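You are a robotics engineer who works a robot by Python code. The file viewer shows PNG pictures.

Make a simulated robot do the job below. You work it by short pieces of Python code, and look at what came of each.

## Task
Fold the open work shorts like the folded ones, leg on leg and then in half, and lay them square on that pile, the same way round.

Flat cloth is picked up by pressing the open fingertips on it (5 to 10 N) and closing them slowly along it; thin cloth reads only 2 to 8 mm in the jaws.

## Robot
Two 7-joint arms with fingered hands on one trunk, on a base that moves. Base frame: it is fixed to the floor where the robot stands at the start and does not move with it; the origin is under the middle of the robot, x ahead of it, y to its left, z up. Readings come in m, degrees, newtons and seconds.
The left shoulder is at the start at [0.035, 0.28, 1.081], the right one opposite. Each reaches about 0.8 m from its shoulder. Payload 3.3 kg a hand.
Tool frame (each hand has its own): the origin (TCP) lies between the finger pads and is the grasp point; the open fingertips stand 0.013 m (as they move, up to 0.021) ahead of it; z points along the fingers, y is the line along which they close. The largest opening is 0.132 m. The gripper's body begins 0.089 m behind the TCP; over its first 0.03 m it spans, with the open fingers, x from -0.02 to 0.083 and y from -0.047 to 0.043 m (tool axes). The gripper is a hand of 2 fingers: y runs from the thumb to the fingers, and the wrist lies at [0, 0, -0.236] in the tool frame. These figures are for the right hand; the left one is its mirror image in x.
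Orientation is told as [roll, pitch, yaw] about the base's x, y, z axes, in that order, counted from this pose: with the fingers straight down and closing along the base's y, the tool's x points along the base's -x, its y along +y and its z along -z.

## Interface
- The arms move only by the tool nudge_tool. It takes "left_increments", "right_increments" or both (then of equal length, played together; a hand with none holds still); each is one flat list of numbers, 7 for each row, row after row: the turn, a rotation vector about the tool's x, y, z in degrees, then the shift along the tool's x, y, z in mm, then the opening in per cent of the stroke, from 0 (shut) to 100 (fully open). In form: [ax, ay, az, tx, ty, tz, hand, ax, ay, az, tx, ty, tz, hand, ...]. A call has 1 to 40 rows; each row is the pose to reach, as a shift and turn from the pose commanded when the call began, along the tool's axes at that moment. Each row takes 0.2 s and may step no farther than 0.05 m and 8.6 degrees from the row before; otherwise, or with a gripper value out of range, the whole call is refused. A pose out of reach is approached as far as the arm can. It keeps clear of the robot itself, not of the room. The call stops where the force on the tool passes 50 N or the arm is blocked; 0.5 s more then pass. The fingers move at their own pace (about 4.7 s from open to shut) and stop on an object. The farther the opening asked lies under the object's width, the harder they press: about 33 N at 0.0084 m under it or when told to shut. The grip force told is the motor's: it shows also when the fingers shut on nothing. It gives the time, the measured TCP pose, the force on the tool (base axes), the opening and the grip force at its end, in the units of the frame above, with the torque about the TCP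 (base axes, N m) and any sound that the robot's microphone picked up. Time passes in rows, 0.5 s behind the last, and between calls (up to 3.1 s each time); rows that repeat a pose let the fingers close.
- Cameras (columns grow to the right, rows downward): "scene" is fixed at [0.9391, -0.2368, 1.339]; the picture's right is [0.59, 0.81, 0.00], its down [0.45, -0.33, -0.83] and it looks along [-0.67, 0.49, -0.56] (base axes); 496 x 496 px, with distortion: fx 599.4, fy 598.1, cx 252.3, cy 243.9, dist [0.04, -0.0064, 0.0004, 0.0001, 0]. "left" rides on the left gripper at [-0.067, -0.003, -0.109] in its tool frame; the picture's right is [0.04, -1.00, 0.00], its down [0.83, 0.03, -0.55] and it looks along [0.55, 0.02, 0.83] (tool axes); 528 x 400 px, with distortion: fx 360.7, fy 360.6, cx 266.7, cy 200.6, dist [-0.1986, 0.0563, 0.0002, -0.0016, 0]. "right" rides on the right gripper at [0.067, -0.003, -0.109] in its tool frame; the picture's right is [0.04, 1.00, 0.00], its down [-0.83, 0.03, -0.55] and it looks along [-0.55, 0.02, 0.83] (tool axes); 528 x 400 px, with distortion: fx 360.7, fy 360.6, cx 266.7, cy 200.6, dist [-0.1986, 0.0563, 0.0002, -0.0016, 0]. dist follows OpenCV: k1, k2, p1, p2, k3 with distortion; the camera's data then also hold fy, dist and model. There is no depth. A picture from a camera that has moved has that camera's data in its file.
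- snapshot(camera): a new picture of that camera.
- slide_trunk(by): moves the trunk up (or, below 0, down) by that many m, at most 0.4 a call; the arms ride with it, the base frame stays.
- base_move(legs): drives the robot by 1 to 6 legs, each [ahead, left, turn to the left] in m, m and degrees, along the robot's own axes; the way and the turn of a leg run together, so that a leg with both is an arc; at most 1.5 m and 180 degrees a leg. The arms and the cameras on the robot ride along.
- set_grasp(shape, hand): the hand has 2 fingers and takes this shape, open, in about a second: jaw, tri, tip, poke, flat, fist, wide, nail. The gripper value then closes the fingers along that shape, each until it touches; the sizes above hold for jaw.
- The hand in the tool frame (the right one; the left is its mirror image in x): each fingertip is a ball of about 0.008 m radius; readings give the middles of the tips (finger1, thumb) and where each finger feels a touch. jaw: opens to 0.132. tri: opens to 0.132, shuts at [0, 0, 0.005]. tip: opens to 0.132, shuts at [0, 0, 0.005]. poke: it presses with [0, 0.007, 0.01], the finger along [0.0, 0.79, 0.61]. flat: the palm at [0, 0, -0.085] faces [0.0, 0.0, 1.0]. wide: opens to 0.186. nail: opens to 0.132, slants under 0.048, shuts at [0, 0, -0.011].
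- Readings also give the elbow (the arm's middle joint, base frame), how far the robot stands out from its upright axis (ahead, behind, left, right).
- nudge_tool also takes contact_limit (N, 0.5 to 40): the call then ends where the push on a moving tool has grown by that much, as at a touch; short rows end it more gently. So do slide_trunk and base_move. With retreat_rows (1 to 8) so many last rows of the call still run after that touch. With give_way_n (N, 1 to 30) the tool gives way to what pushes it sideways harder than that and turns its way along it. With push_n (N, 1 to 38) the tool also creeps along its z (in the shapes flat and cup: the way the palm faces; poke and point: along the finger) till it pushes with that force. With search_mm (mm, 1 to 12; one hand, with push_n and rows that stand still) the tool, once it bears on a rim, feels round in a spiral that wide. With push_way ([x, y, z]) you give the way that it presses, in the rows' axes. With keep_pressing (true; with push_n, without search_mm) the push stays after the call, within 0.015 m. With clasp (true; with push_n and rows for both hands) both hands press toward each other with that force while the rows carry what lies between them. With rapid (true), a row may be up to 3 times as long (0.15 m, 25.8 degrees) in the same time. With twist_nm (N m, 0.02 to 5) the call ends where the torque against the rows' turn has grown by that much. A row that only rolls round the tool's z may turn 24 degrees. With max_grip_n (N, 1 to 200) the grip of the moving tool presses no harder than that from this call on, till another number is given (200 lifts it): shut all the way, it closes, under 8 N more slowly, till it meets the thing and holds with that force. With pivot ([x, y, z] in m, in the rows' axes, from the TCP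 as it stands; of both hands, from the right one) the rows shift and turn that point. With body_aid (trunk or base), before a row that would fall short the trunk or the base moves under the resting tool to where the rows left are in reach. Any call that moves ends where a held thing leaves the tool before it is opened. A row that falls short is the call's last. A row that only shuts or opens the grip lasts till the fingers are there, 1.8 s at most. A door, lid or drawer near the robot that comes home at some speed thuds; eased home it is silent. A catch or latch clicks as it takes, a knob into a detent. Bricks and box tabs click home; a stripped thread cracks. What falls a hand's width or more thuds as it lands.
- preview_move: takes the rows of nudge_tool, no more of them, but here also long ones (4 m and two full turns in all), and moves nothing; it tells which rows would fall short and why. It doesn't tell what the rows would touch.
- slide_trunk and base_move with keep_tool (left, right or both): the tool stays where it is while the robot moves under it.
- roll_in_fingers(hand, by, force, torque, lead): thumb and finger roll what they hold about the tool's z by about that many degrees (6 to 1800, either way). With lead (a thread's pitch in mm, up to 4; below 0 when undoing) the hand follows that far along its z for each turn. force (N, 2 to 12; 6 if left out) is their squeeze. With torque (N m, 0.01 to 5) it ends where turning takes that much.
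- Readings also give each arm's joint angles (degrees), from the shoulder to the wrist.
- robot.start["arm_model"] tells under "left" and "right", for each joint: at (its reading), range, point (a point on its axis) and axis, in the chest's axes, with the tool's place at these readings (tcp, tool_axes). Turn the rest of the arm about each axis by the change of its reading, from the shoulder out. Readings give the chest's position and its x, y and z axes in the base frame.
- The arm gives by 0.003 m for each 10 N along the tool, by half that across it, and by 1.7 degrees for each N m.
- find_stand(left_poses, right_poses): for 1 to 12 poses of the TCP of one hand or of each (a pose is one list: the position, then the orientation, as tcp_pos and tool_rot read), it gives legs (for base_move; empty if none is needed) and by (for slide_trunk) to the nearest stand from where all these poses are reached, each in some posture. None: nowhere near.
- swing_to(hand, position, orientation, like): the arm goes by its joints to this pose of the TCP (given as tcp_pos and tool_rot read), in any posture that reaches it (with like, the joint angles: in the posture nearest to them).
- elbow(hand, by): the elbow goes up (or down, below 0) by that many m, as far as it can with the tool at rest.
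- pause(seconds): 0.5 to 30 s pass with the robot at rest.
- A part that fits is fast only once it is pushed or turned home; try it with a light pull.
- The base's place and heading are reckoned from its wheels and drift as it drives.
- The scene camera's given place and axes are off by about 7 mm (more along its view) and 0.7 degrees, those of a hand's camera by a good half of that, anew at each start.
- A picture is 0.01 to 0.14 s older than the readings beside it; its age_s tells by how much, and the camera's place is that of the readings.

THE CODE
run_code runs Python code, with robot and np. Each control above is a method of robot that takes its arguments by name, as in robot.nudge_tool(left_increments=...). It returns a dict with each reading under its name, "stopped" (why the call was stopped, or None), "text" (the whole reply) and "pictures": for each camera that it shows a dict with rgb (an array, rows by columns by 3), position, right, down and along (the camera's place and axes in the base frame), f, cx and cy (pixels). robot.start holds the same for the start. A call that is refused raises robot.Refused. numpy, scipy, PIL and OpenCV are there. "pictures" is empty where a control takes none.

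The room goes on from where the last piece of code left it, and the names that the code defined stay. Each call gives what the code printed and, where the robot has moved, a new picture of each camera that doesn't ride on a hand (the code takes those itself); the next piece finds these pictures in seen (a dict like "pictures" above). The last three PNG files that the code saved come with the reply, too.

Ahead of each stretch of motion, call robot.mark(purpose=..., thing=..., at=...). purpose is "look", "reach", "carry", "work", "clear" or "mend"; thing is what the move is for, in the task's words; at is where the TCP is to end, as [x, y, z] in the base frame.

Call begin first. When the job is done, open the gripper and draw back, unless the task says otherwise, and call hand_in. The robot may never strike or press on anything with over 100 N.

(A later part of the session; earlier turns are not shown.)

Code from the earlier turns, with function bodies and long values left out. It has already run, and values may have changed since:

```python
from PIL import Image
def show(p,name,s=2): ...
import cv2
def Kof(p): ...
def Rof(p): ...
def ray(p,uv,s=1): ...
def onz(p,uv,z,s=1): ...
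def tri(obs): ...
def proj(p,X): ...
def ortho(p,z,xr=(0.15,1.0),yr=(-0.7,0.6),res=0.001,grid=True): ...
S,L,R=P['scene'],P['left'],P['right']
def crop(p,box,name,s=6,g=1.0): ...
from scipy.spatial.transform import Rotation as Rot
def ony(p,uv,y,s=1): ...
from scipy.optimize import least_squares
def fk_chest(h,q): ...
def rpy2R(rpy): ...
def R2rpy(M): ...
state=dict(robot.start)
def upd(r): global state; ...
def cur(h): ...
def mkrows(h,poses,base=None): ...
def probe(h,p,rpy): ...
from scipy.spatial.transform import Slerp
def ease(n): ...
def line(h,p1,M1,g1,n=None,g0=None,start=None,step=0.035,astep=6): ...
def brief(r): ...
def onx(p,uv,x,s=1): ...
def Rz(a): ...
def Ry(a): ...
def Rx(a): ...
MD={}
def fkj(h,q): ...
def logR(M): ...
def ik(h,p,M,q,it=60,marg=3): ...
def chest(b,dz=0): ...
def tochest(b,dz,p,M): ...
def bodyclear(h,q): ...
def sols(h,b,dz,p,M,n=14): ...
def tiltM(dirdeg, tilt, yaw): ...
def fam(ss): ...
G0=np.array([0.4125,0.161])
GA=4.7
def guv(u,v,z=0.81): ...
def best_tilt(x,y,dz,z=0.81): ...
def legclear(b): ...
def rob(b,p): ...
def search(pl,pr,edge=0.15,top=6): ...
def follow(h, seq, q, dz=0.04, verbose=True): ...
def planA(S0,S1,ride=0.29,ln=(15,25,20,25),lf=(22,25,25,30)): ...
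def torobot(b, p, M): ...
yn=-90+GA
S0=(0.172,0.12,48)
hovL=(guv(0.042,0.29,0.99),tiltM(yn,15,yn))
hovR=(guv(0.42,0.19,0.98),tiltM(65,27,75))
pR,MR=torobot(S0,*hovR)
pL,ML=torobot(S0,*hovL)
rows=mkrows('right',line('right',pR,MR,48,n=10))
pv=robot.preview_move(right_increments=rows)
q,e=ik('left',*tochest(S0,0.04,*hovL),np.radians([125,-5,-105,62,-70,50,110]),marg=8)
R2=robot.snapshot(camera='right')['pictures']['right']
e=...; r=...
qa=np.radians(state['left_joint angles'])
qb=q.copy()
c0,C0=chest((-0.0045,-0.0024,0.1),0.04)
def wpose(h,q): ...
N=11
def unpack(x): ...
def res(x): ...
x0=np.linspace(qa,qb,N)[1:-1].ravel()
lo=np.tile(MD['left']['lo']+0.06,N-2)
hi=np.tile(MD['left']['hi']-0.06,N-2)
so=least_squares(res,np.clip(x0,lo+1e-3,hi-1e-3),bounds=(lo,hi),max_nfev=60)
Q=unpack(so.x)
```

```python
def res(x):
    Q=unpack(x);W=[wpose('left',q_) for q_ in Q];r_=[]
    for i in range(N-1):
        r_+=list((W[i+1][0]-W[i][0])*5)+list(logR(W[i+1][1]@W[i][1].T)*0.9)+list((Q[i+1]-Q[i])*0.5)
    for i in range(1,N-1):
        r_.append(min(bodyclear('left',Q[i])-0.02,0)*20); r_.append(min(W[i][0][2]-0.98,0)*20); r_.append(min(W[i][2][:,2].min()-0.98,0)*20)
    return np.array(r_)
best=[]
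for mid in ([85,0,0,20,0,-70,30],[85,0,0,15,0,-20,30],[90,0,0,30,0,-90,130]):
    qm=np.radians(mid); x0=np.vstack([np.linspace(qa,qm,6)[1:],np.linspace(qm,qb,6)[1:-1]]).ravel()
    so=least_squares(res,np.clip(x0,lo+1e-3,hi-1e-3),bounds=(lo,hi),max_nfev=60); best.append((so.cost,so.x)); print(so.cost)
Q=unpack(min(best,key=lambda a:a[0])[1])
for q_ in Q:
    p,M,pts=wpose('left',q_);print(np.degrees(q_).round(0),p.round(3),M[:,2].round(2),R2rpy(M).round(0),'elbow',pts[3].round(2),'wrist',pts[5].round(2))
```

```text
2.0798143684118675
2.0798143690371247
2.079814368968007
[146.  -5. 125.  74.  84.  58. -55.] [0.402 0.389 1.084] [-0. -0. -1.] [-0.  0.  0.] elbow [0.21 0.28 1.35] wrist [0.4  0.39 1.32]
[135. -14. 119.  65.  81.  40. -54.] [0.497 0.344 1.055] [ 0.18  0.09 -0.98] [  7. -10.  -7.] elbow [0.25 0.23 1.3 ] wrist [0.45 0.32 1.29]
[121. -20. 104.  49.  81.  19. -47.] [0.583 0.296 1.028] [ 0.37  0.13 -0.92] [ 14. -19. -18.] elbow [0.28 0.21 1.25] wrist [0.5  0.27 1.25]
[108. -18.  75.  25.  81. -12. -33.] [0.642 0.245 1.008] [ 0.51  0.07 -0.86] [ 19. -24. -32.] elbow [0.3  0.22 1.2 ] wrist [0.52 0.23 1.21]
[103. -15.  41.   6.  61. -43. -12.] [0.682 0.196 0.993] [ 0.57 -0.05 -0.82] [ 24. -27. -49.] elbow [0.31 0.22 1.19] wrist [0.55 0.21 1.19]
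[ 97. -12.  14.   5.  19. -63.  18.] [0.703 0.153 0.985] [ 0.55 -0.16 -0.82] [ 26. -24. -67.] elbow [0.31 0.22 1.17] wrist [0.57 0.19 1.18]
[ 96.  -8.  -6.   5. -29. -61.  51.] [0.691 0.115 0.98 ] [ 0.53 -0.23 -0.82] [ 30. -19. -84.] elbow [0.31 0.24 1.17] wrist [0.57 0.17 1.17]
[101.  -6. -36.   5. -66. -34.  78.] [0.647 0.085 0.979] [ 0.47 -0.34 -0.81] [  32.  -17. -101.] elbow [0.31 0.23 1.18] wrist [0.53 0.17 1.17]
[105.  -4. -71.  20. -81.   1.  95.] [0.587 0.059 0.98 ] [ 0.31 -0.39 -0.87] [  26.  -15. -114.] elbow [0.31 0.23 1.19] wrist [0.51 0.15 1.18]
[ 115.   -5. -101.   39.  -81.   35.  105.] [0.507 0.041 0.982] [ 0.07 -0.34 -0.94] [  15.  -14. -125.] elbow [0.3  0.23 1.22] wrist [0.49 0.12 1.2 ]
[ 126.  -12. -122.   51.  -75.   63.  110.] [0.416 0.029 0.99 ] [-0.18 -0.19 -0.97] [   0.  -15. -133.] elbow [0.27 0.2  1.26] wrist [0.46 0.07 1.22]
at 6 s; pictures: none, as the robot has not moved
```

```python
def swing(h,qd,b=None):
    p,M,pts=wpose(h,np.radians(qd))
    return upd(robot.swing_to(hand=h,position=[float(v) for v in p],orientation=[float(v) for v in R2rpy(M)],like=[float(v) for v in qd]))
done=False
for qd in ([98,-4,-60,24,-72,-10,88],[96,-6,-35,20,-56,-38,72],[94,-8,-6,16,-25,-62,48],[95,-12,14,16,15,-64,18]):
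    print(qd,wpose('left',np.radians(qd))[0].round(3))
    try:
        r=swing('left',qd); brief(r); done=True; break
    except robot.Refused as e: print('refused',e)
if done:
    rows=mkrows('left',line('left',pL,ML,48,n=12))
    print(robot.preview_move(left_increments=rows)['text'][:500])
    L1=robot.snapshot(camera='left')['pictures']['left']; show(L1,'l1.png')
```

```text
[98, -4, -60, 24, -72, -10, 88] [0.611 0.024 0.962]
refused it found no way there; nothing moved
[96, -6, -35, 20, -56, -38, 72] [0.683 0.047 1.016]
stopped: None
left ('tcp_pos', [0.6864, 0.0457, 1.015]) ('tool_rot', [44.7, -11.5, -107.8]) ('force', [0.0, -0.1, -0.1]) ('finger_gap', 0.1319) ('finger_force', 0.0) ('joint angles', [93.9, -4.1, -35.9, 27.5, -59.5, -40.0, 77.3])
right ('tcp_pos', [0.6229, -0.3034, 0.9793]) ('tool_rot', [-4.9, -26.4, 28.4]) ('force', [0.0, 0.3, -1.1]) ('finger_gap', 0.0626) ('finger_force', 0.1) ('joint angles', [122.6, 24.6, -126.3, 59.0, -55.4, 26.0, 15.2])
base [-0.0045, -0.0024, 0.1] chest [0.0166, -0.001, 1.1205] [0.9984, 0.0, -0.0562] clock 12.2
every row is in reach
left fingertips at the last pose, as now bent (base frame): [[0.466, -0.021, 0.987], [0.357, 0.081, 0.987]]
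at 12 s; pictures: scene, l1.png
```

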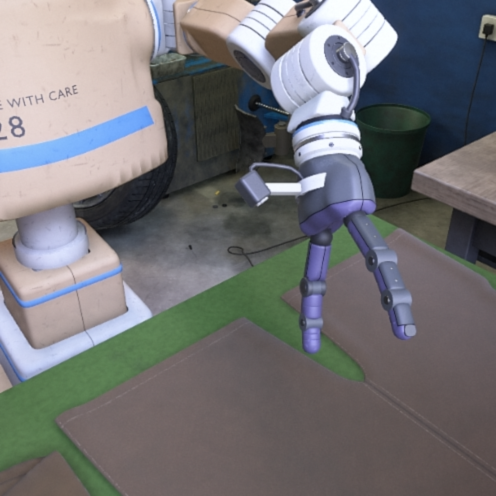

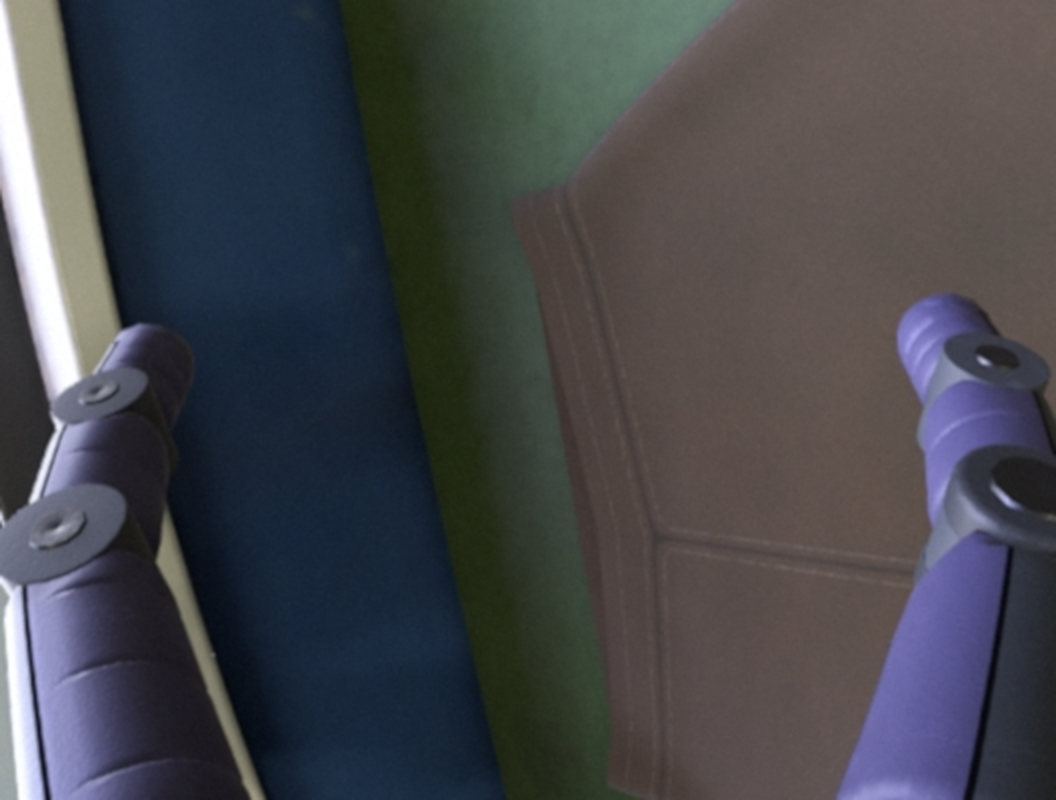

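```python
Image.fromarray(ortho(L1,0.808,xr=(0.55,1.1),yr=(-0.2,0.6))).save('o_l1.png')
def uvof(p):
    a=np.radians(GA);d=np.array(p[:2])-G0; return np.round([d[0]*np.cos(a)+d[1]*np.sin(a),-d[0]*np.sin(a)+d[1]*np.cos(a)],3)
for uv in [(514,203),(570,184),(657,538),(610,787),(665,797)]:
    p=onz(L1,uv,0.808,2);print(uv,p.round(3),uvof(p))
r=upd(robot.nudge_tool(left_increments=rows)); brief(r)
```

```text
(514, 203) [0.898 0.    0.808] [ 0.471 -0.2  ]
(570, 184) [ 0.854 -0.005  0.808] [ 0.427 -0.201]
(657, 538) [0.819 0.19  0.808] [ 0.407 -0.005]
(610, 787) [0.874 0.397 0.808] [0.48  0.197]
(665, 797) [0.826 0.38  0.808] [0.43  0.184]
stopped: None
left ('tcp_pos', [0.413, 0.0302, 0.9914]) ('tool_rot', [0.1, -15.3, -133.0]) ('force', [-0.1, 0.0, -0.1]) ('finger_gap', 0.0638) ('finger_force', 0.1) ('joint angles', [127.5, -6.8, -117.2, 60.8, -71.3, 58.7, 117.5])
right ('tcp_pos', [0.6228, -0.3033, 0.9792]) ('tool_rot', [-4.9, -26.4, 28.4]) ('force', [0.1, 0.4, -0.9]) ('finger_gap', 0.0626) ('finger_force', 0.1) ('joint angles', [122.5, 24.5, -126.3, 58.8, -55.4, 26.1, 15.2])
base [-0.0045, -0.0024, 0.1] chest [0.016, -0.0013, 1.1206] [0.9985, 0.0, -0.0556] clock 17.0
at 17 s; pictures: scene, o_l1.png
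```

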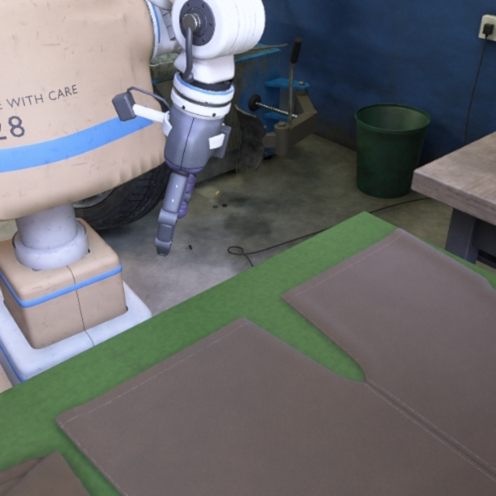

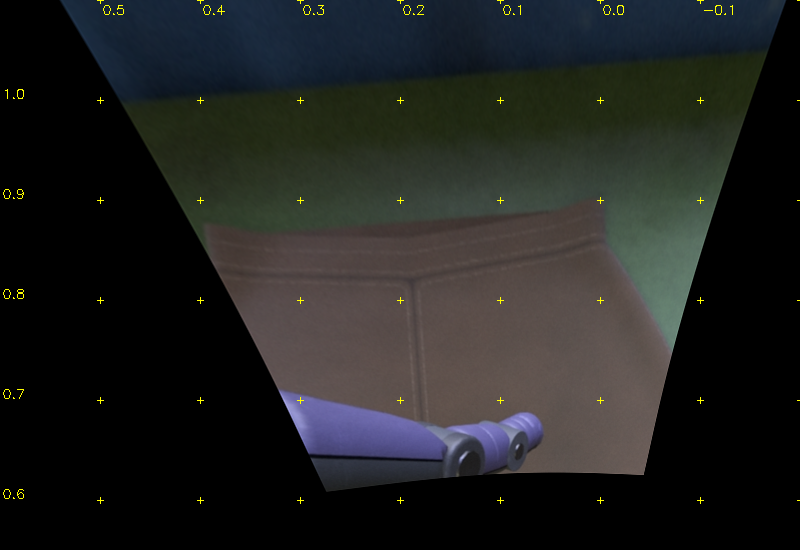

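```python
def leg_to(b):
    c=state['robot x, y, heading']; th=b[2]-c[2]
    d=Rz(-c[2]-th/2)[:2,:2]@(np.array(b[:2])-np.array(c[:2])); k=np.sinc(np.radians(th)/2/np.pi)
    return [float(d[0]/k),float(d[1]/k),float(th)]
lg=leg_to(S0);print(lg)
r=upd(robot.base_move(legs=[lg])); brief(r)
R3=robot.snapshot(camera='right')['pictures']['right']; show(R3,'r3.png')
L3=robot.snapshot(camera='left')['pictures']['left']; show(L3,'l3.png')
```

```text
[0.21733423559725173, 0.04102921609820678, 47.9]
stopped: None
left ('tcp_pos', [0.4362, 0.4487, 0.9916]) ('tool_rot', [0.1, -15.3, -85.1]) ('force', [-0.1, 0.0, -0.1]) ('finger_gap', 0.0638) ('finger_force', 0.0) ('joint angles', [127.6, -6.8, -117.2, 60.8, -71.3, 58.7, 117.5])
right ('tcp_pos', [0.8244, 0.381, 0.979]) ('tool_rot', [-4.9, -26.4, 76.3]) ('force', [-0.2, 0.2, -0.8]) ('finger_gap', 0.0626) ('finger_force', 0.1) ('joint angles', [122.5, 24.4, -126.4, 58.7, -55.4, 26.2, 15.2])
base [0.1818, 0.1227, 47.8] chest [0.1935, 0.133, 1.1206] [0.6691, 0.741, -0.0558] clock 19.9
at 20 s; pictures: scene, r3.png, l3.png
```

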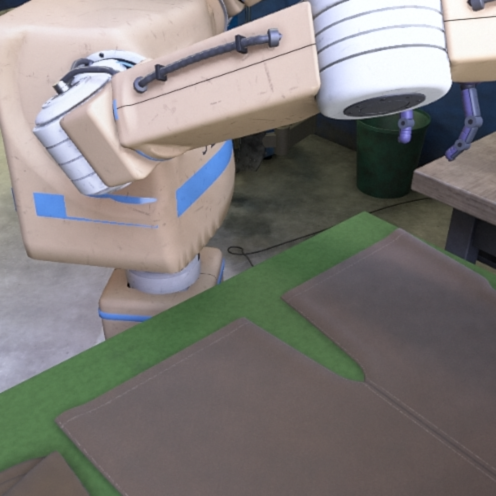

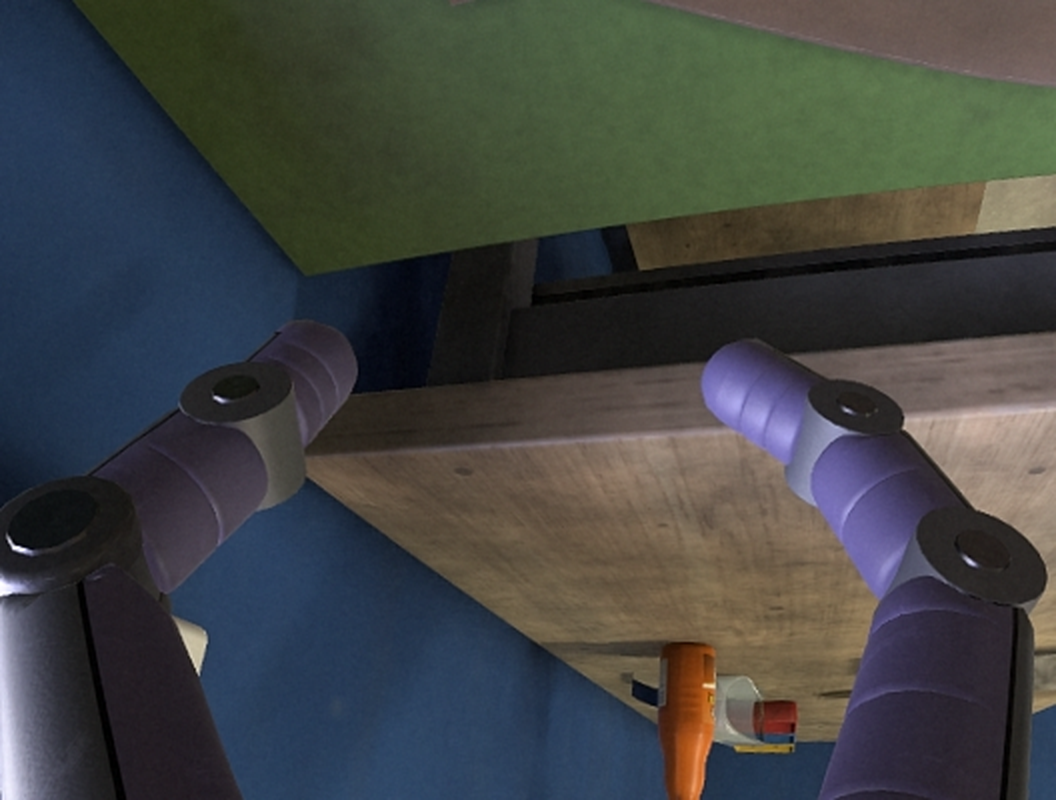

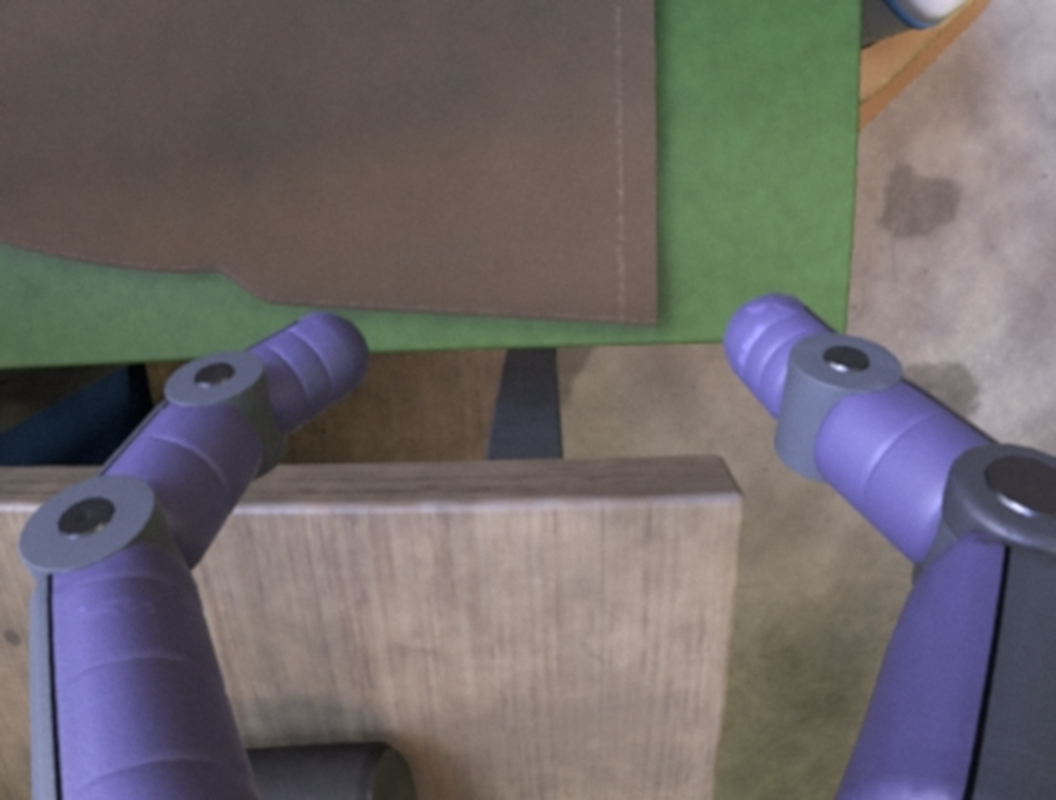

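```python
for nm,p_,uv in [('hem corner',L3,(658,323)),('edge',L3,(500,315)),('notch0',L3,(268,301)),('notch',L3,(218,270)),('hem',L3,(656,5)),('waist tip',R3,(450,6)),('side',R3,(640,0)),('side',R3,(850,42)),('side',R3,(1050,84))]:
    p=onz(p_,uv,0.808,2);print(nm,p.round(3),uvof(p))
print('bench',tri([ray(L,(222,285),2),ray(L3,(740,495),2)]))
print('hem corner',tri([ray(L,(354,166),2),ray(L3,(658,323),2)]))
print('table corner',tri([ray(L,(376,322),2),ray(L3,(846,335),2)]))
gL=(guv(0.043,0.295,0.845),tiltM(yn,15,yn)); gR=(guv(0.425,0.188,0.845),tiltM(75,24,75))
lr=mkrows('left',line('left',*gL,48,n=7)); rr=mkrows('right',line('right',*gR,48,n=7))
pv=robot.preview_move(left_increments=lr,right_increments=rr); print(pv['text'])
```

```text
hem corner [0.383 0.475 0.808] [-0.004  0.315]
edge [0.452 0.475 0.808] [0.065 0.31 ]
notch0 [0.555 0.473 0.808] [0.167 0.299]
notch [0.577 0.459 0.808] [0.189 0.284]
hem [0.394 0.344 0.808] [-0.003  0.184]
waist tip [0.875 0.398 0.808] [0.481 0.198]
side [0.809 0.408 0.808] [0.416 0.213]
side [0.736 0.433 0.808] [0.345 0.245]
side [0.657 0.456 0.808] [0.268 0.274]
bench (array([0.34485871, 0.54292906, 0.83636221]), [np.float64(0.0010668064627625234), np.float64(0.0010668064627626108)])
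hem corner (array([0.37506445, 0.48826649, 0.75279154]), [np.float64(0.002702394060738761), np.float64(0.0027023940607387134)])
table corner (array([0.28705433, 0.48326279, 0.77824173]), [np.float64(0.004518260712979543), np.float64(0.0045182607129797756)])
every row is in reach
left fingertips at the last pose, as now bent (base frame): [[0.47, 0.46, 0.84], [0.391, 0.454, 0.84]]
right fingertips at the last pose, as now bent (base frame): [[0.782, 0.395, 0.842], [0.859, 0.375, 0.842]]
at 20 s; pictures: scene
```

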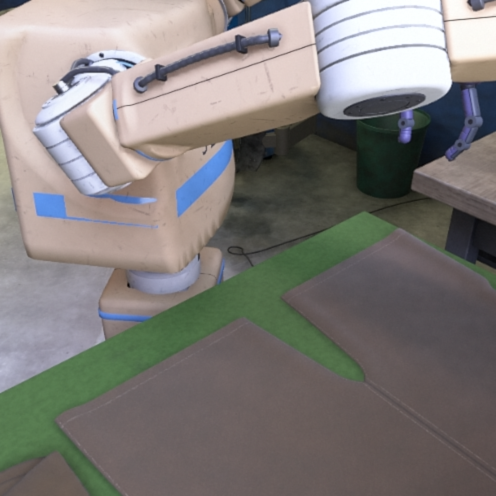

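```python
gL=(guv(0.052,0.295,0.842),tiltM(-90,15,-90)); gR=(guv(0.42,0.194,0.842),tiltM(73,24,73))
lr=mkrows('left',line('left',*gL,48,n=7)); rr=mkrows('right',line('right',*gR,48,n=7))
r=upd(robot.nudge_tool(left_increments=lr,right_increments=rr)); brief(r)
R4=robot.snapshot(camera='right')['pictures']['right']; L4=robot.snapshot(camera='left')['pictures']['left']
def tipsw(h):
    p,M=cur(h); return [p+M@np.array(t) for t in state[h+'_fingertips']]
def showm(p,name,pts,s=2,g=1.0):
    a=np.clip(np.asarray(p['rgb']).astype(float)*g,0,255).astype(np.uint8)
    im=np.ascontiguousarray(np.array(Image.fromarray(a).resize((a.shape[1]*s,a.shape[0]*s),Image.LANCZOS)))
    if len(pts):
        for u,v in proj(p,np.array(pts)):
            if u>-1000: cv2.drawMarker(im,(int((u+.5)*s),int((v+.5)*s)),(255,255,0),cv2.MARKER_CROSS,12,1)
    Image.fromarray(im).save(name)
for h,p_,nm in [('left',L4,'l4.png'),('right',R4,'r4.png')]:
    T=tipsw(h); showm(p_,nm,T+[[t[0],t[1],0.808] for t in T],g=1.3); print(h,[ (t.round(3),uvof(t)) for t in T])
```

```text
stopped: None
left ('tcp_pos', [0.4403, 0.4597, 0.8425]) ('tool_rot', [0.2, -15.0, -89.8]) ('force', [0.0, -0.1, 0.1]) ('finger_gap', 0.0638) ('finger_force', 0.1) ('joint angles', [108.1, -5.2, -117.8, 62.6, -63.1, 40.2, 115.1])
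right ('tcp_pos', [0.8135, 0.3889, 0.8434]) ('tool_rot', [-0.2, -24.0, 73.2]) ('force', [-0.3, 0.1, -0.8]) ('finger_gap', 0.0626) ('finger_force', 0.0) ('joint angles', [105.3, 24.5, -123.4, 56.2, -46.7, 19.4, 16.7])
base [0.1818, 0.1225, 47.8] chest [0.1935, 0.133, 1.1206] [0.6695, 0.7407, -0.0559] clock 22.4
left [(array([0.479, 0.459, 0.837]), array([0.091, 0.291])), (array([0.399, 0.458, 0.837]), array([0.011, 0.297]))]
right [(array([0.777, 0.402, 0.838]), array([0.383, 0.211])), (array([0.852, 0.379, 0.839]), array([0.456, 0.181]))]
at 22 s; pictures: scene, l4.png, r4.png
```

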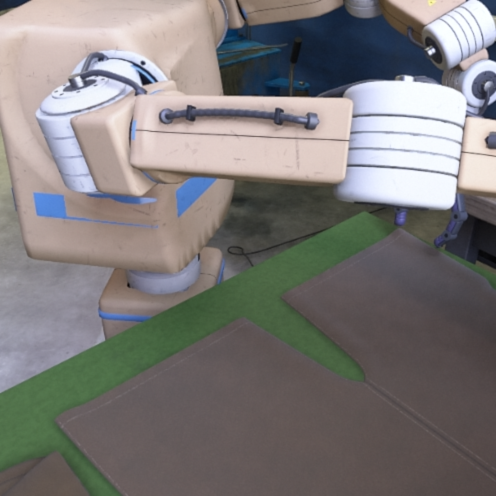

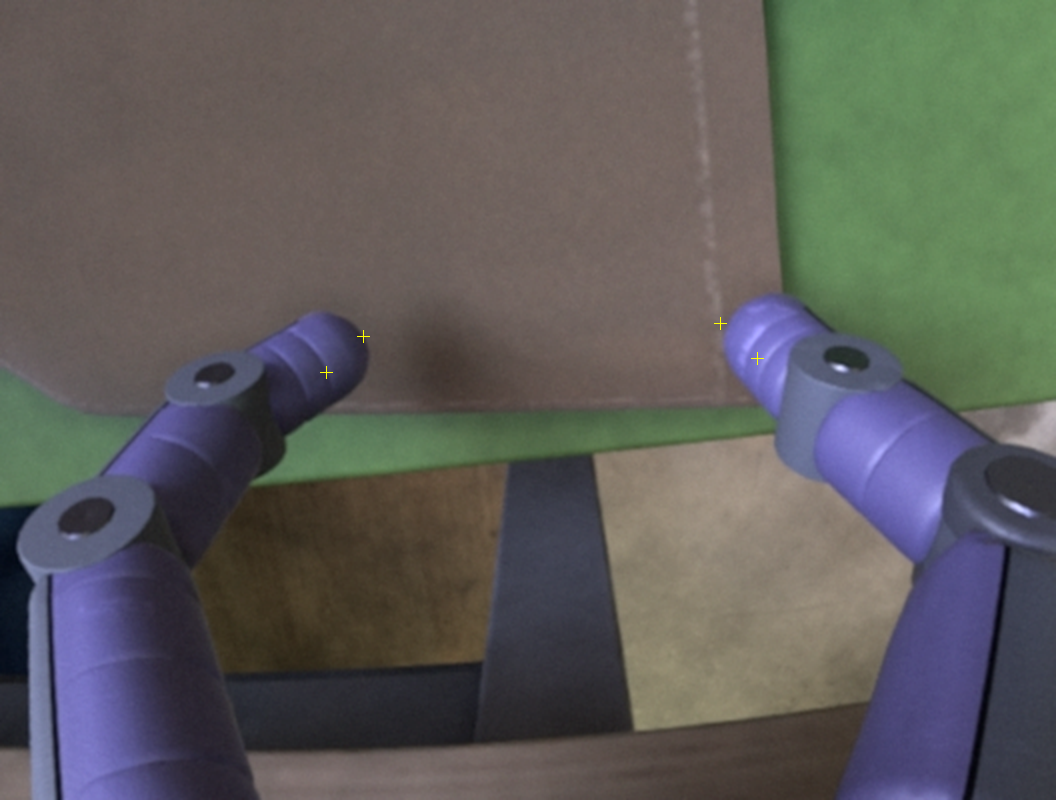

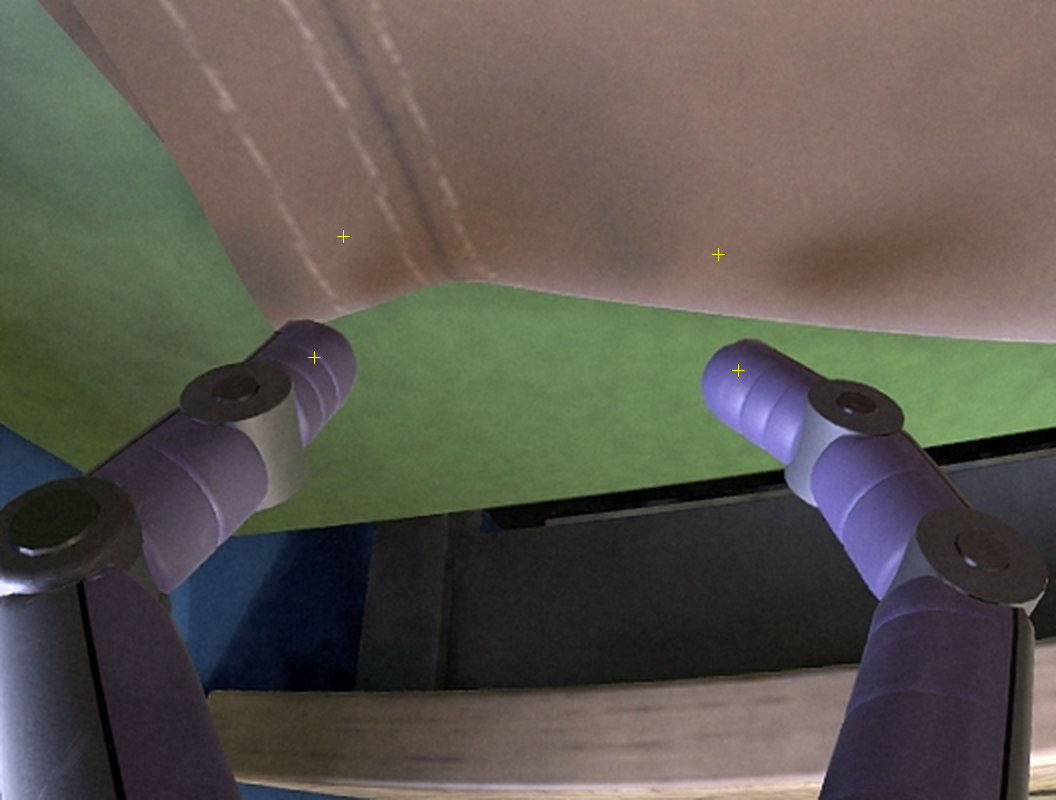

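```python
print(tri([ray(L3,(623,319),2),ray(L4,(723,402),2)]),tri([ray(L3,(268,301),2),ray(L4,(88,413),2)]))
for z in (0.808,0.815):
  for nm,p_,uv in [('stitch/edge',L4,(723,402)),('edge',L4,(363,413)),('hem',L4,(783,290)),('wb notch',R4,(452,281)),('wb edge',R4,(335,318)),('wb top',R4,(268,322)),('wb top',R4,(215,225)),('side',R4,(720,316))]:
    p=onz(p_,uv,z,2);print(z,nm,p.round(3),uvof(p))
```

```text
(array([0.40078874, 0.47139677, 0.82228126]), [np.float64(0.0005850544932757124), np.float64(0.0005850544932758862)]) (array([0.55475812, 0.47416493, 0.80665642]), [np.float64(0.0012663339619484136), np.float64(0.001266333961948564)])
0.808 stitch/edge [0.398 0.477 0.808] [0.011 0.316]
0.808 edge [0.481 0.477 0.808] [0.094 0.309]
0.808 hem [0.385 0.451 0.808] [-0.004  0.291]
0.808 wb notch [0.835 0.398 0.808] [0.441 0.202]
0.808 wb edge [0.867 0.403 0.808] [0.473 0.204]
0.808 wb top [0.885 0.4   0.808] [0.49 0.2 ]
0.808 wb top [0.878 0.368 0.808] [0.481 0.168]
0.808 side [0.778 0.424 0.808] [0.385 0.232]
0.815 stitch/edge [0.399 0.474 0.815] [0.013 0.313]
0.815 edge [0.479 0.474 0.815] [0.092 0.307]
0.815 hem [0.387 0.449 0.815] [-0.002  0.29 ]
0.815 wb notch [0.832 0.391 0.815] [0.437 0.195]
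0.815 wb edge [0.862 0.396 0.815] [0.467 0.197]
0.815 wb top [0.878 0.393 0.815] [0.483 0.193]
0.815 wb top [0.872 0.363 0.815] [0.474 0.164]
0.815 side [0.778 0.415 0.815] [0.385 0.223]
at 22 s; pictures: none, as the robot has not moved
```

```python
def down(h,z,n,g,dxy=(0,0)):
    p,M=cur(h); return [(np.array([p[0]+dxy[0]*min(1,2*s),p[1]+dxy[1]*min(1,2*s),p[2]+(z-p[2])*s]),M,g) for s in np.arange(1,n+1)/n]
robot.mark(purpose='reach',thing='hem corner and waist corner of the left leg',at=[0.44,0.46,0.815])
r=upd(robot.nudge_tool(left_increments=mkrows('left',down('left',0.806,10,48)),right_increments=mkrows('right',down('right',0.806,10,48,(0,-0.001))),contact_limit=4)); brief(r)
print(r['text'])
```

```text
stopped: stopped in row 9 (left hand): the force on the tool changed by as much as was asked; the commanded pose now lies on the row's line, as far along as the tool got
left ('tcp_pos', [0.4408, 0.4592, 0.8165]) ('tool_rot', [0.1, -15.0, -89.8]) ('force', [-0.2, -0.1, 0.7]) ('finger_gap', 0.0631) ('finger_force', 0.0) ('joint angles', [104.6, -5.9, -118.7, 61.0, -61.7, 37.9, 114.5])
right ('tcp_pos', [0.8142, 0.388, 0.8164]) ('tool_rot', [-0.3, -24.1, 73.2]) ('force', [-0.1, 0.3, 0.2]) ('finger_gap', 0.063) ('finger_force', 0.0) ('joint angles', [101.7, 24.4, -123.2, 54.9, -44.3, 17.8, 16.0])
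base [0.1818, 0.1225, 47.8] chest [0.1934, 0.1328, 1.1206] [0.6695, 0.7408, -0.0557] clock 24.8
clock: 24.8
left_tcp_pos: [0.4408, 0.4592, 0.8165]
left_tool_rot: [0.1, -15.0, -89.8]
left_force: [-0.2, -0.1, 0.7]
left_torque: [-0.02, 0.0, 0.02]
left_finger_gap: 0.0631
left_finger_force: 0.0
left_shape: jaw
left_fingertips: [[-0.0003, 0.041, 0.0054], [0.0007, -0.0399, 0.0041]]
left_joint angles: [104.6, -5.9, -118.7, 61.0, -61.7, 37.9, 114.5]
left_elbow: [0.225, 0.507, 1.165]
right_tcp_pos: [0.8142, 0.388, 0.8164]
right_tool_rot: [-0.3, -24.1, 73.2]
right_force: [-0.1, 0.3, 0.2]
right_torque: [0.02, -0.1, -0.05]
right_finger_gap: 0.063
right_finger_force: 0.0
right_shape: jaw
right_fingertips: [[0.0, 0.0396, 0.0057], [0.0001, -0.0402, 0.0045]]
right_joint angles: [101.7, 24.4, -123.2, 54.9, -44.3, 17.8, 16.0]
right_elbow: [0.667, 0.094, 1.147]
left joints allow a turn about the tool's z of: [310.0, -70.0]
right joints allow a turn about the tool's z of: [360.0, -200.0]
trunk travel left (down, up): [-0.403, 0.358]
robot x, y, heading: [0.1818, 0.1225, 47.8]
stands out: [0.65, 0.3, 0.34, 0.45]
chest position: [0.1934, 0.1328, 1.1206]
chest axes: [[0.6695, 0.7408, -0.0557], [-0.7419, 0.6706, 0.0011], [0.0382, 0.0406, 0.9984]]
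stopped in row 9 (left hand): the force on the tool changed by as much as was asked; the commanded pose now lies on the row's line, as far along as the tool got
at 25 s; pictures: scene
```

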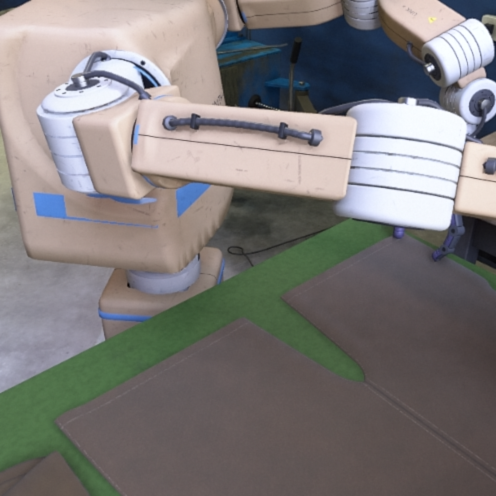

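```python
def pinchrows(g0,n,shift,pre=4,post=3):
    rows=[]
    for i in range(pre): rows+=[0,0,0,0,0,0,g0]
    for i in range(1,n+1): rows+=[0,0,0,0,shift*i/n,0,g0*(1-i/n)]
    for i in range(post): rows+=[0,0,0,0,shift,0,0]
    return [float(x) for x in rows]
robot.mark(purpose='work',thing='pinch up the left leg at its hem and waist corners',at=[0.465,0.459,0.814])
r=upd(robot.nudge_tool(left_increments=pinchrows(48,15,27),right_increments=pinchrows(48,15,27),push_n=7)); print(r['text'])
R5=robot.snapshot(camera='right')['pictures']['right']; L5=robot.snapshot(camera='left')['pictures']['left']
showm(L5,'l5.png',[],g=1.4);showm(R5,'r5.png',[],g=1.3)
```

```text
clock: 28.3
left_tcp_pos: [0.4576, 0.4585, 0.814]
left_tool_rot: [0.1, -15.0, -89.8]
left_force: [-0.5, 0.1, 4.2]
left_torque: [0.01, 0.07, 0.02]
left_finger_gap: 0.0153
left_finger_force: 20.6
left_shape: jaw
left_fingertips: [[-0.0002, 0.0061, 0.0014], [-0.0003, -0.0123, 0.0016]]
left_joint angles: [103.6, -11.4, -122.8, 51.7, -61.1, 43.3, 112.2]
left_elbow: [0.241, 0.485, 1.158]
right_tcp_pos: [0.7986, 0.3955, 0.8133]
right_tool_rot: [-0.3, -24.1, 73.2]
right_force: [0.6, -0.4, 3.8]
right_torque: [0.04, -0.1, -0.05]
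right_finger_gap: 0.0089
right_finger_force: 17.5
right_shape: jaw
right_fingertips: [[-0.0005, 0.002, 0.0003], [-0.0002, -0.0093, 0.0014]]
right_joint angles: [101.4, 24.0, -121.7, 57.7, -44.9, 14.9, 18.0]
right_elbow: [0.666, 0.096, 1.146]
left joints allow a turn about the tool's z of: [310.0, -80.0]
right joints allow a turn about the tool's z of: [360.0, -200.0]
trunk travel left (down, up): [-0.402, 0.358]
robot x, y, heading: [0.1818, 0.1225, 47.8]
stands out: [0.64, 0.3, 0.34, 0.45]
chest position: [0.193, 0.1324, 1.1207]
chest axes: [[0.6695, 0.7408, -0.0552], [-0.7419, 0.6705, 0.0011], [0.0378, 0.0402, 0.9985]]
stopped in row 15 (right hand): the held thing left the tool; the commanded pose is now the measured one
at 28 s; pictures: scene, l5.png, r5.png
```

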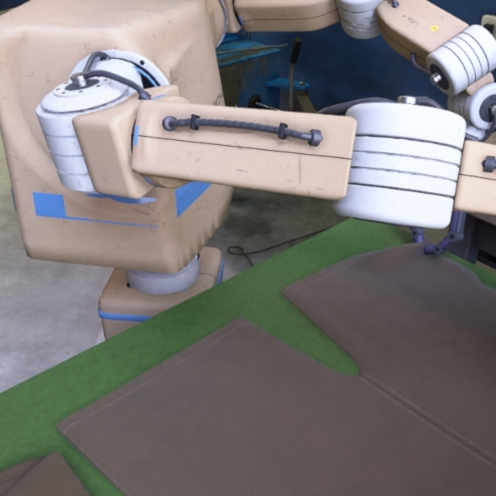

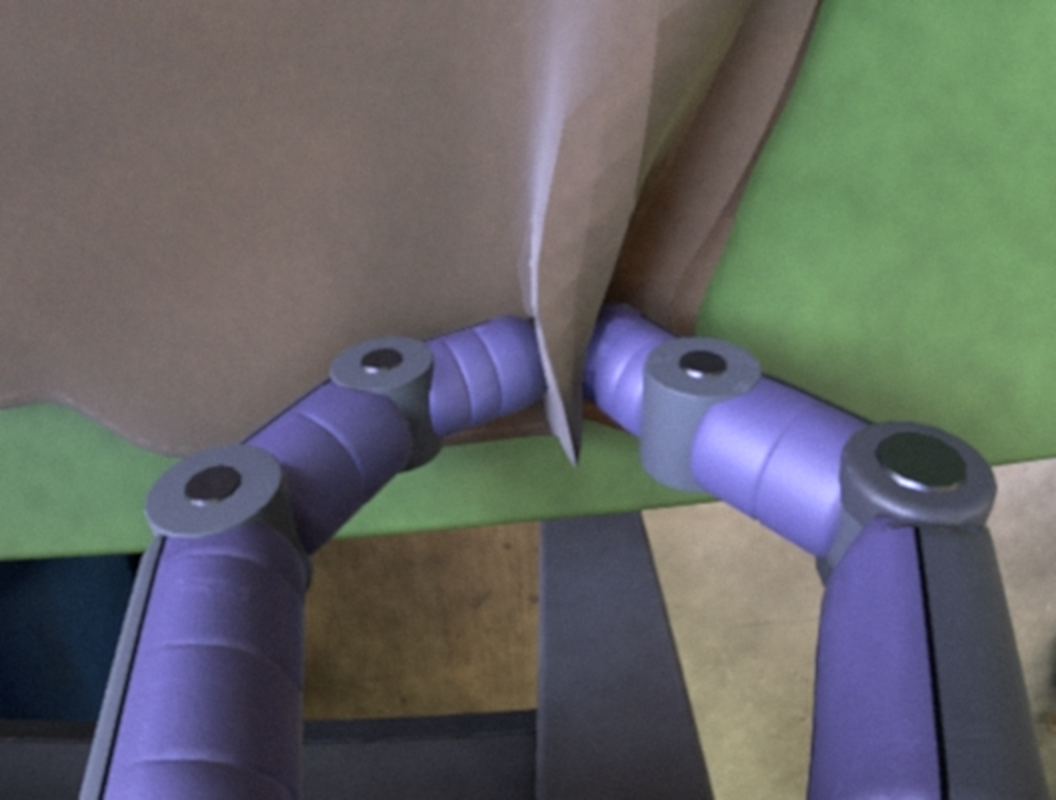

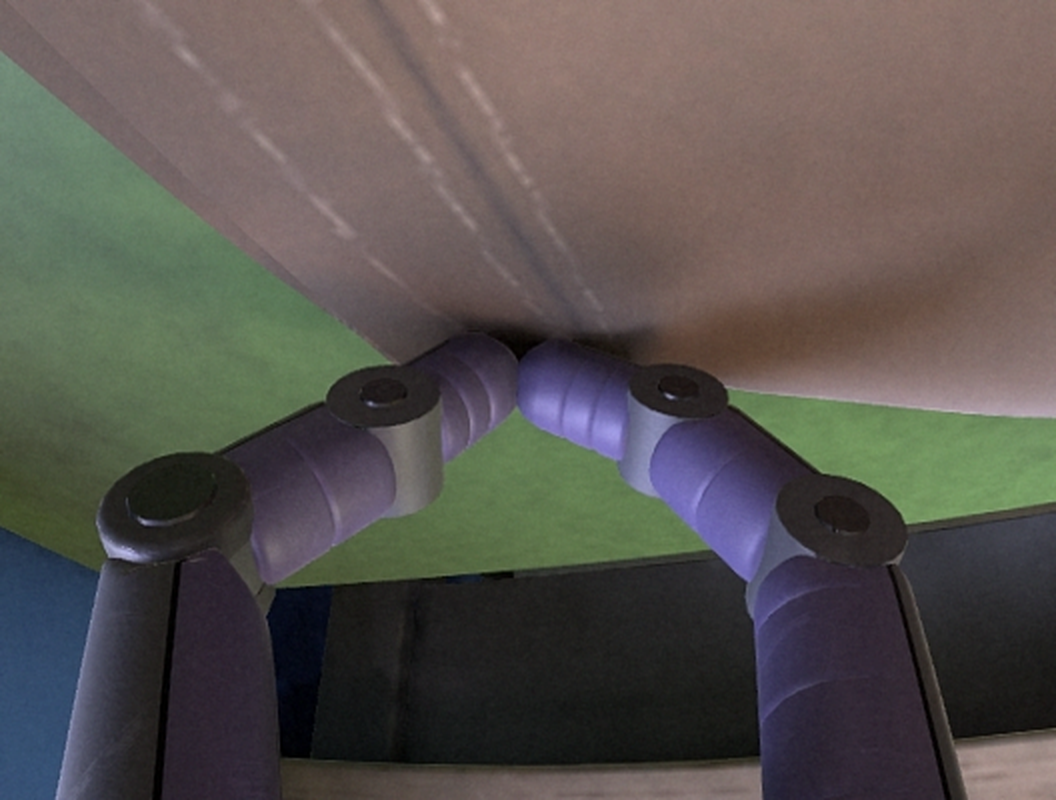

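```python
Sa=seen['scene']
for nm,p_,uv in [('seam',R5,(575,318)),('seam',R5,(372,0)),('wb top',R5,(400,362)),('wb top',R5,(5,55)),('side',R5,(730,390)),('side',R5,(1050,417)),('R4 seam',R4,(440,268)),('R4 seam',R4,(325,0)),
   ('Lnotch',L5,(55,402)),('Lnotch0',L5,(170,455)),('Lhem',L5,(697,335)),('Lhem',L5,(820,0))]:
    p=onz(p_,uv,0.808,2);print(nm,p.round(3),uvof(p))
a=ortho(S,0.808,xr=(0.3,0.85),yr=(-0.25,0.55));b=ortho(Sa,0.808,xr=(0.3,0.85),yr=(-0.25,0.55))
Image.fromarray(np.vstack([a,b])).save('cmp.png')
crop(Sa,(330,180,496,330),'c1.png',6,1.5)
```

```text
seam [0.789 0.387 0.808] [0.394 0.194]
seam [0.799 0.326 0.808] [0.398 0.133]
wb top [0.823 0.392 0.808] [0.428 0.197]
wb top [0.847 0.317 0.808] [0.445 0.12 ]
side [0.764 0.416 0.808] [0.371 0.225]
side [0.69  0.443 0.808] [0.3   0.258]
R4 seam [0.836 0.393 0.808] [0.441 0.197]
R4 seam [0.832 0.33  0.808] [0.432 0.134]
Lnotch [0.557 0.461 0.808] [0.168 0.288]
Lnotch0 [0.532 0.474 0.808] [0.145 0.302]
Lhem [0.428 0.452 0.808] [0.039 0.289]
Lhem [0.406 0.394 0.808] [0.013 0.232]
at 28 s; pictures: cmp.png, c1.png
```

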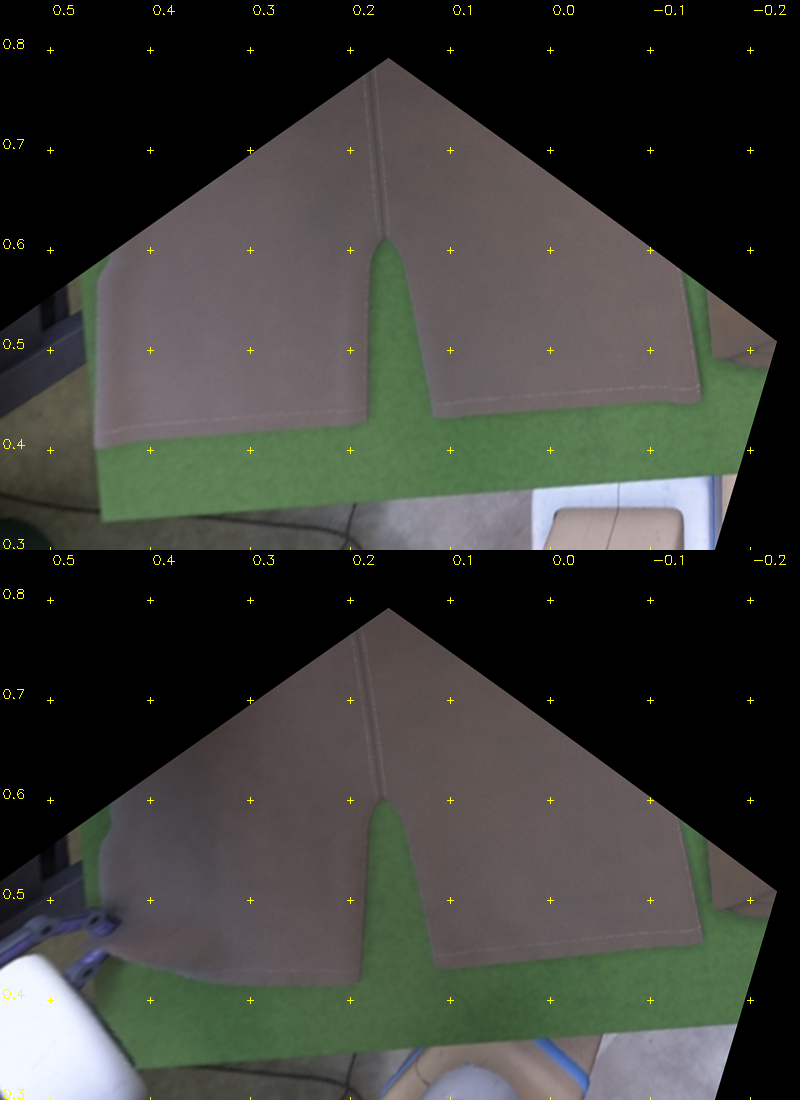

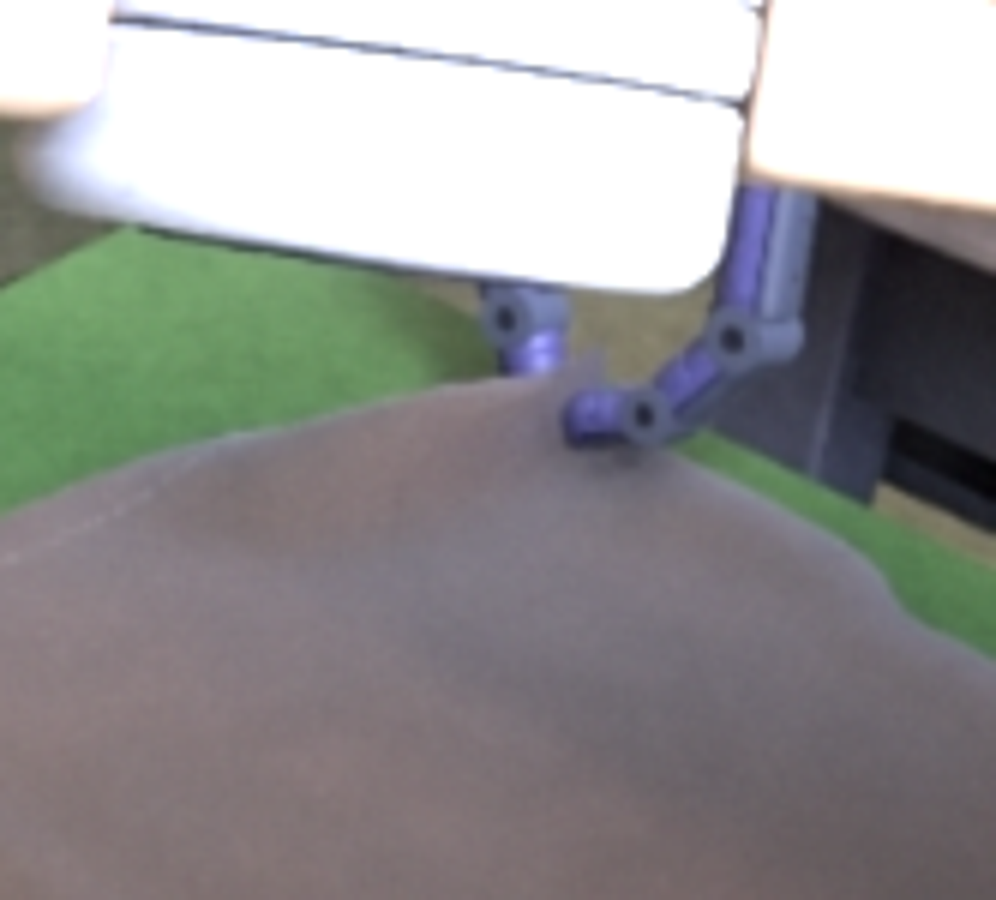

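```python
def spline(h,keys,n,start=None):
    # keys: list of (p,M,g); smooth path from the present pose through them
    from scipy.interpolate import PchipInterpolator
    p0,M0=start if start is not None else cur(h)
    ps=np.array([p0]+[k[0] for k in keys]); Ms=[M0]+[k[1] for k in keys]
    d=[max(np.linalg.norm(ps[i+1]-ps[i]),np.degrees(Rot.from_matrix(Ms[i].T@Ms[i+1]).magnitude())*0.005,0.01) for i in range(len(keys))]
    t=np.r_[0,np.cumsum(d)]/np.sum(d); f=PchipInterpolator(t,ps); sl=Slerp(t,Rot.from_matrix(Ms)); out=[]
    s_=np.arange(1,n+1)/n; s_=0.7*s_+0.3*(3*s_**2-2*s_**3)
    for s in s_:
        s=min(s,t[-1]); i=min(np.searchsorted(t,s-1e-9),len(keys))
        out.append((f(s),sl(s).as_matrix(),keys[max(i-1,0)][2]))
    return out
def hold(n,g): return [float(x) for x in [0,0,0,0,0,0,g]*n]
p,M=cur('right')
tgt=(np.array([0.785,0.385,0.848]),tiltM(0,22,0))
rr=mkrows('right',spline('right',[(p+[0,0,0.02],M,12),(*tgt,36)],14))
pv=robot.preview_move(left_increments=hold(14,0),right_increments=rr); print(pv['text'])
if 'every row' in pv['text']:
    robot.mark(purpose='mend',thing='waist corner of the left leg: grip anew across the side edge',at=[0.785,0.385,0.815])
    r=upd(robot.nudge_tool(left_increments=hold(14,0),right_increments=rr)); brief(r); print(r['left_fingertips'],r['right_fingertips'])
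    R6=robot.snapshot(camera='right')['pictures']['right']; L6=robot.snapshot(camera='left')['pictures']['left']
    T=tipsw('right'); showm(R6,'r6.png',[[t[0],t[1],0.808] for t in T],g=1.3); showm(L6,'l6.png',[],g=1.4); print(T)
```

```text
every row is in reach
left fingertips at the last pose, as now bent (base frame): [[0.463, 0.458, 0.812], [0.446, 0.457, 0.811]]
right fingertips at the last pose, as now bent (base frame): [[0.785, 0.387, 0.845], [0.786, 0.376, 0.844]]
stopped: None
left ('tcp_pos', [0.4574, 0.4585, 0.814]) ('tool_rot', [0.1, -15.0, -89.8]) ('force', [-0.7, -0.1, 4.8]) ('finger_gap', 0.0146) ('finger_force', 33.4) ('joint angles', [103.6, -11.3, -122.6, 51.9, -61.2, 43.1, 112.3])
right ('tcp_pos', [0.7853, 0.3875, 0.8462]) ('tool_rot', [-0.3, -22.0, 0.1]) ('force', [0.7, -0.2, -0.4]) ('finger_gap', 0.0469) ('finger_force', 0.0) ('joint angles', [97.9, -8.7, -134.4, 17.7, -74.0, 22.6, 79.6])
base [0.1818, 0.1225, 47.8] chest [0.1927, 0.1332, 1.1206] [0.6695, 0.7407, -0.0556] clock 31.6
[[-0.0004, 0.0057, 0.0], [-0.0003, -0.0123, 0.0016]] [[0.0002, 0.0316, 0.0048], [0.0009, -0.0324, 0.0047]]
[array([0.78691952, 0.41907731, 0.84152125]), array([0.7862192 , 0.35507739, 0.84166244])]
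at 32 s; pictures: scene, r6.png, l6.png
```

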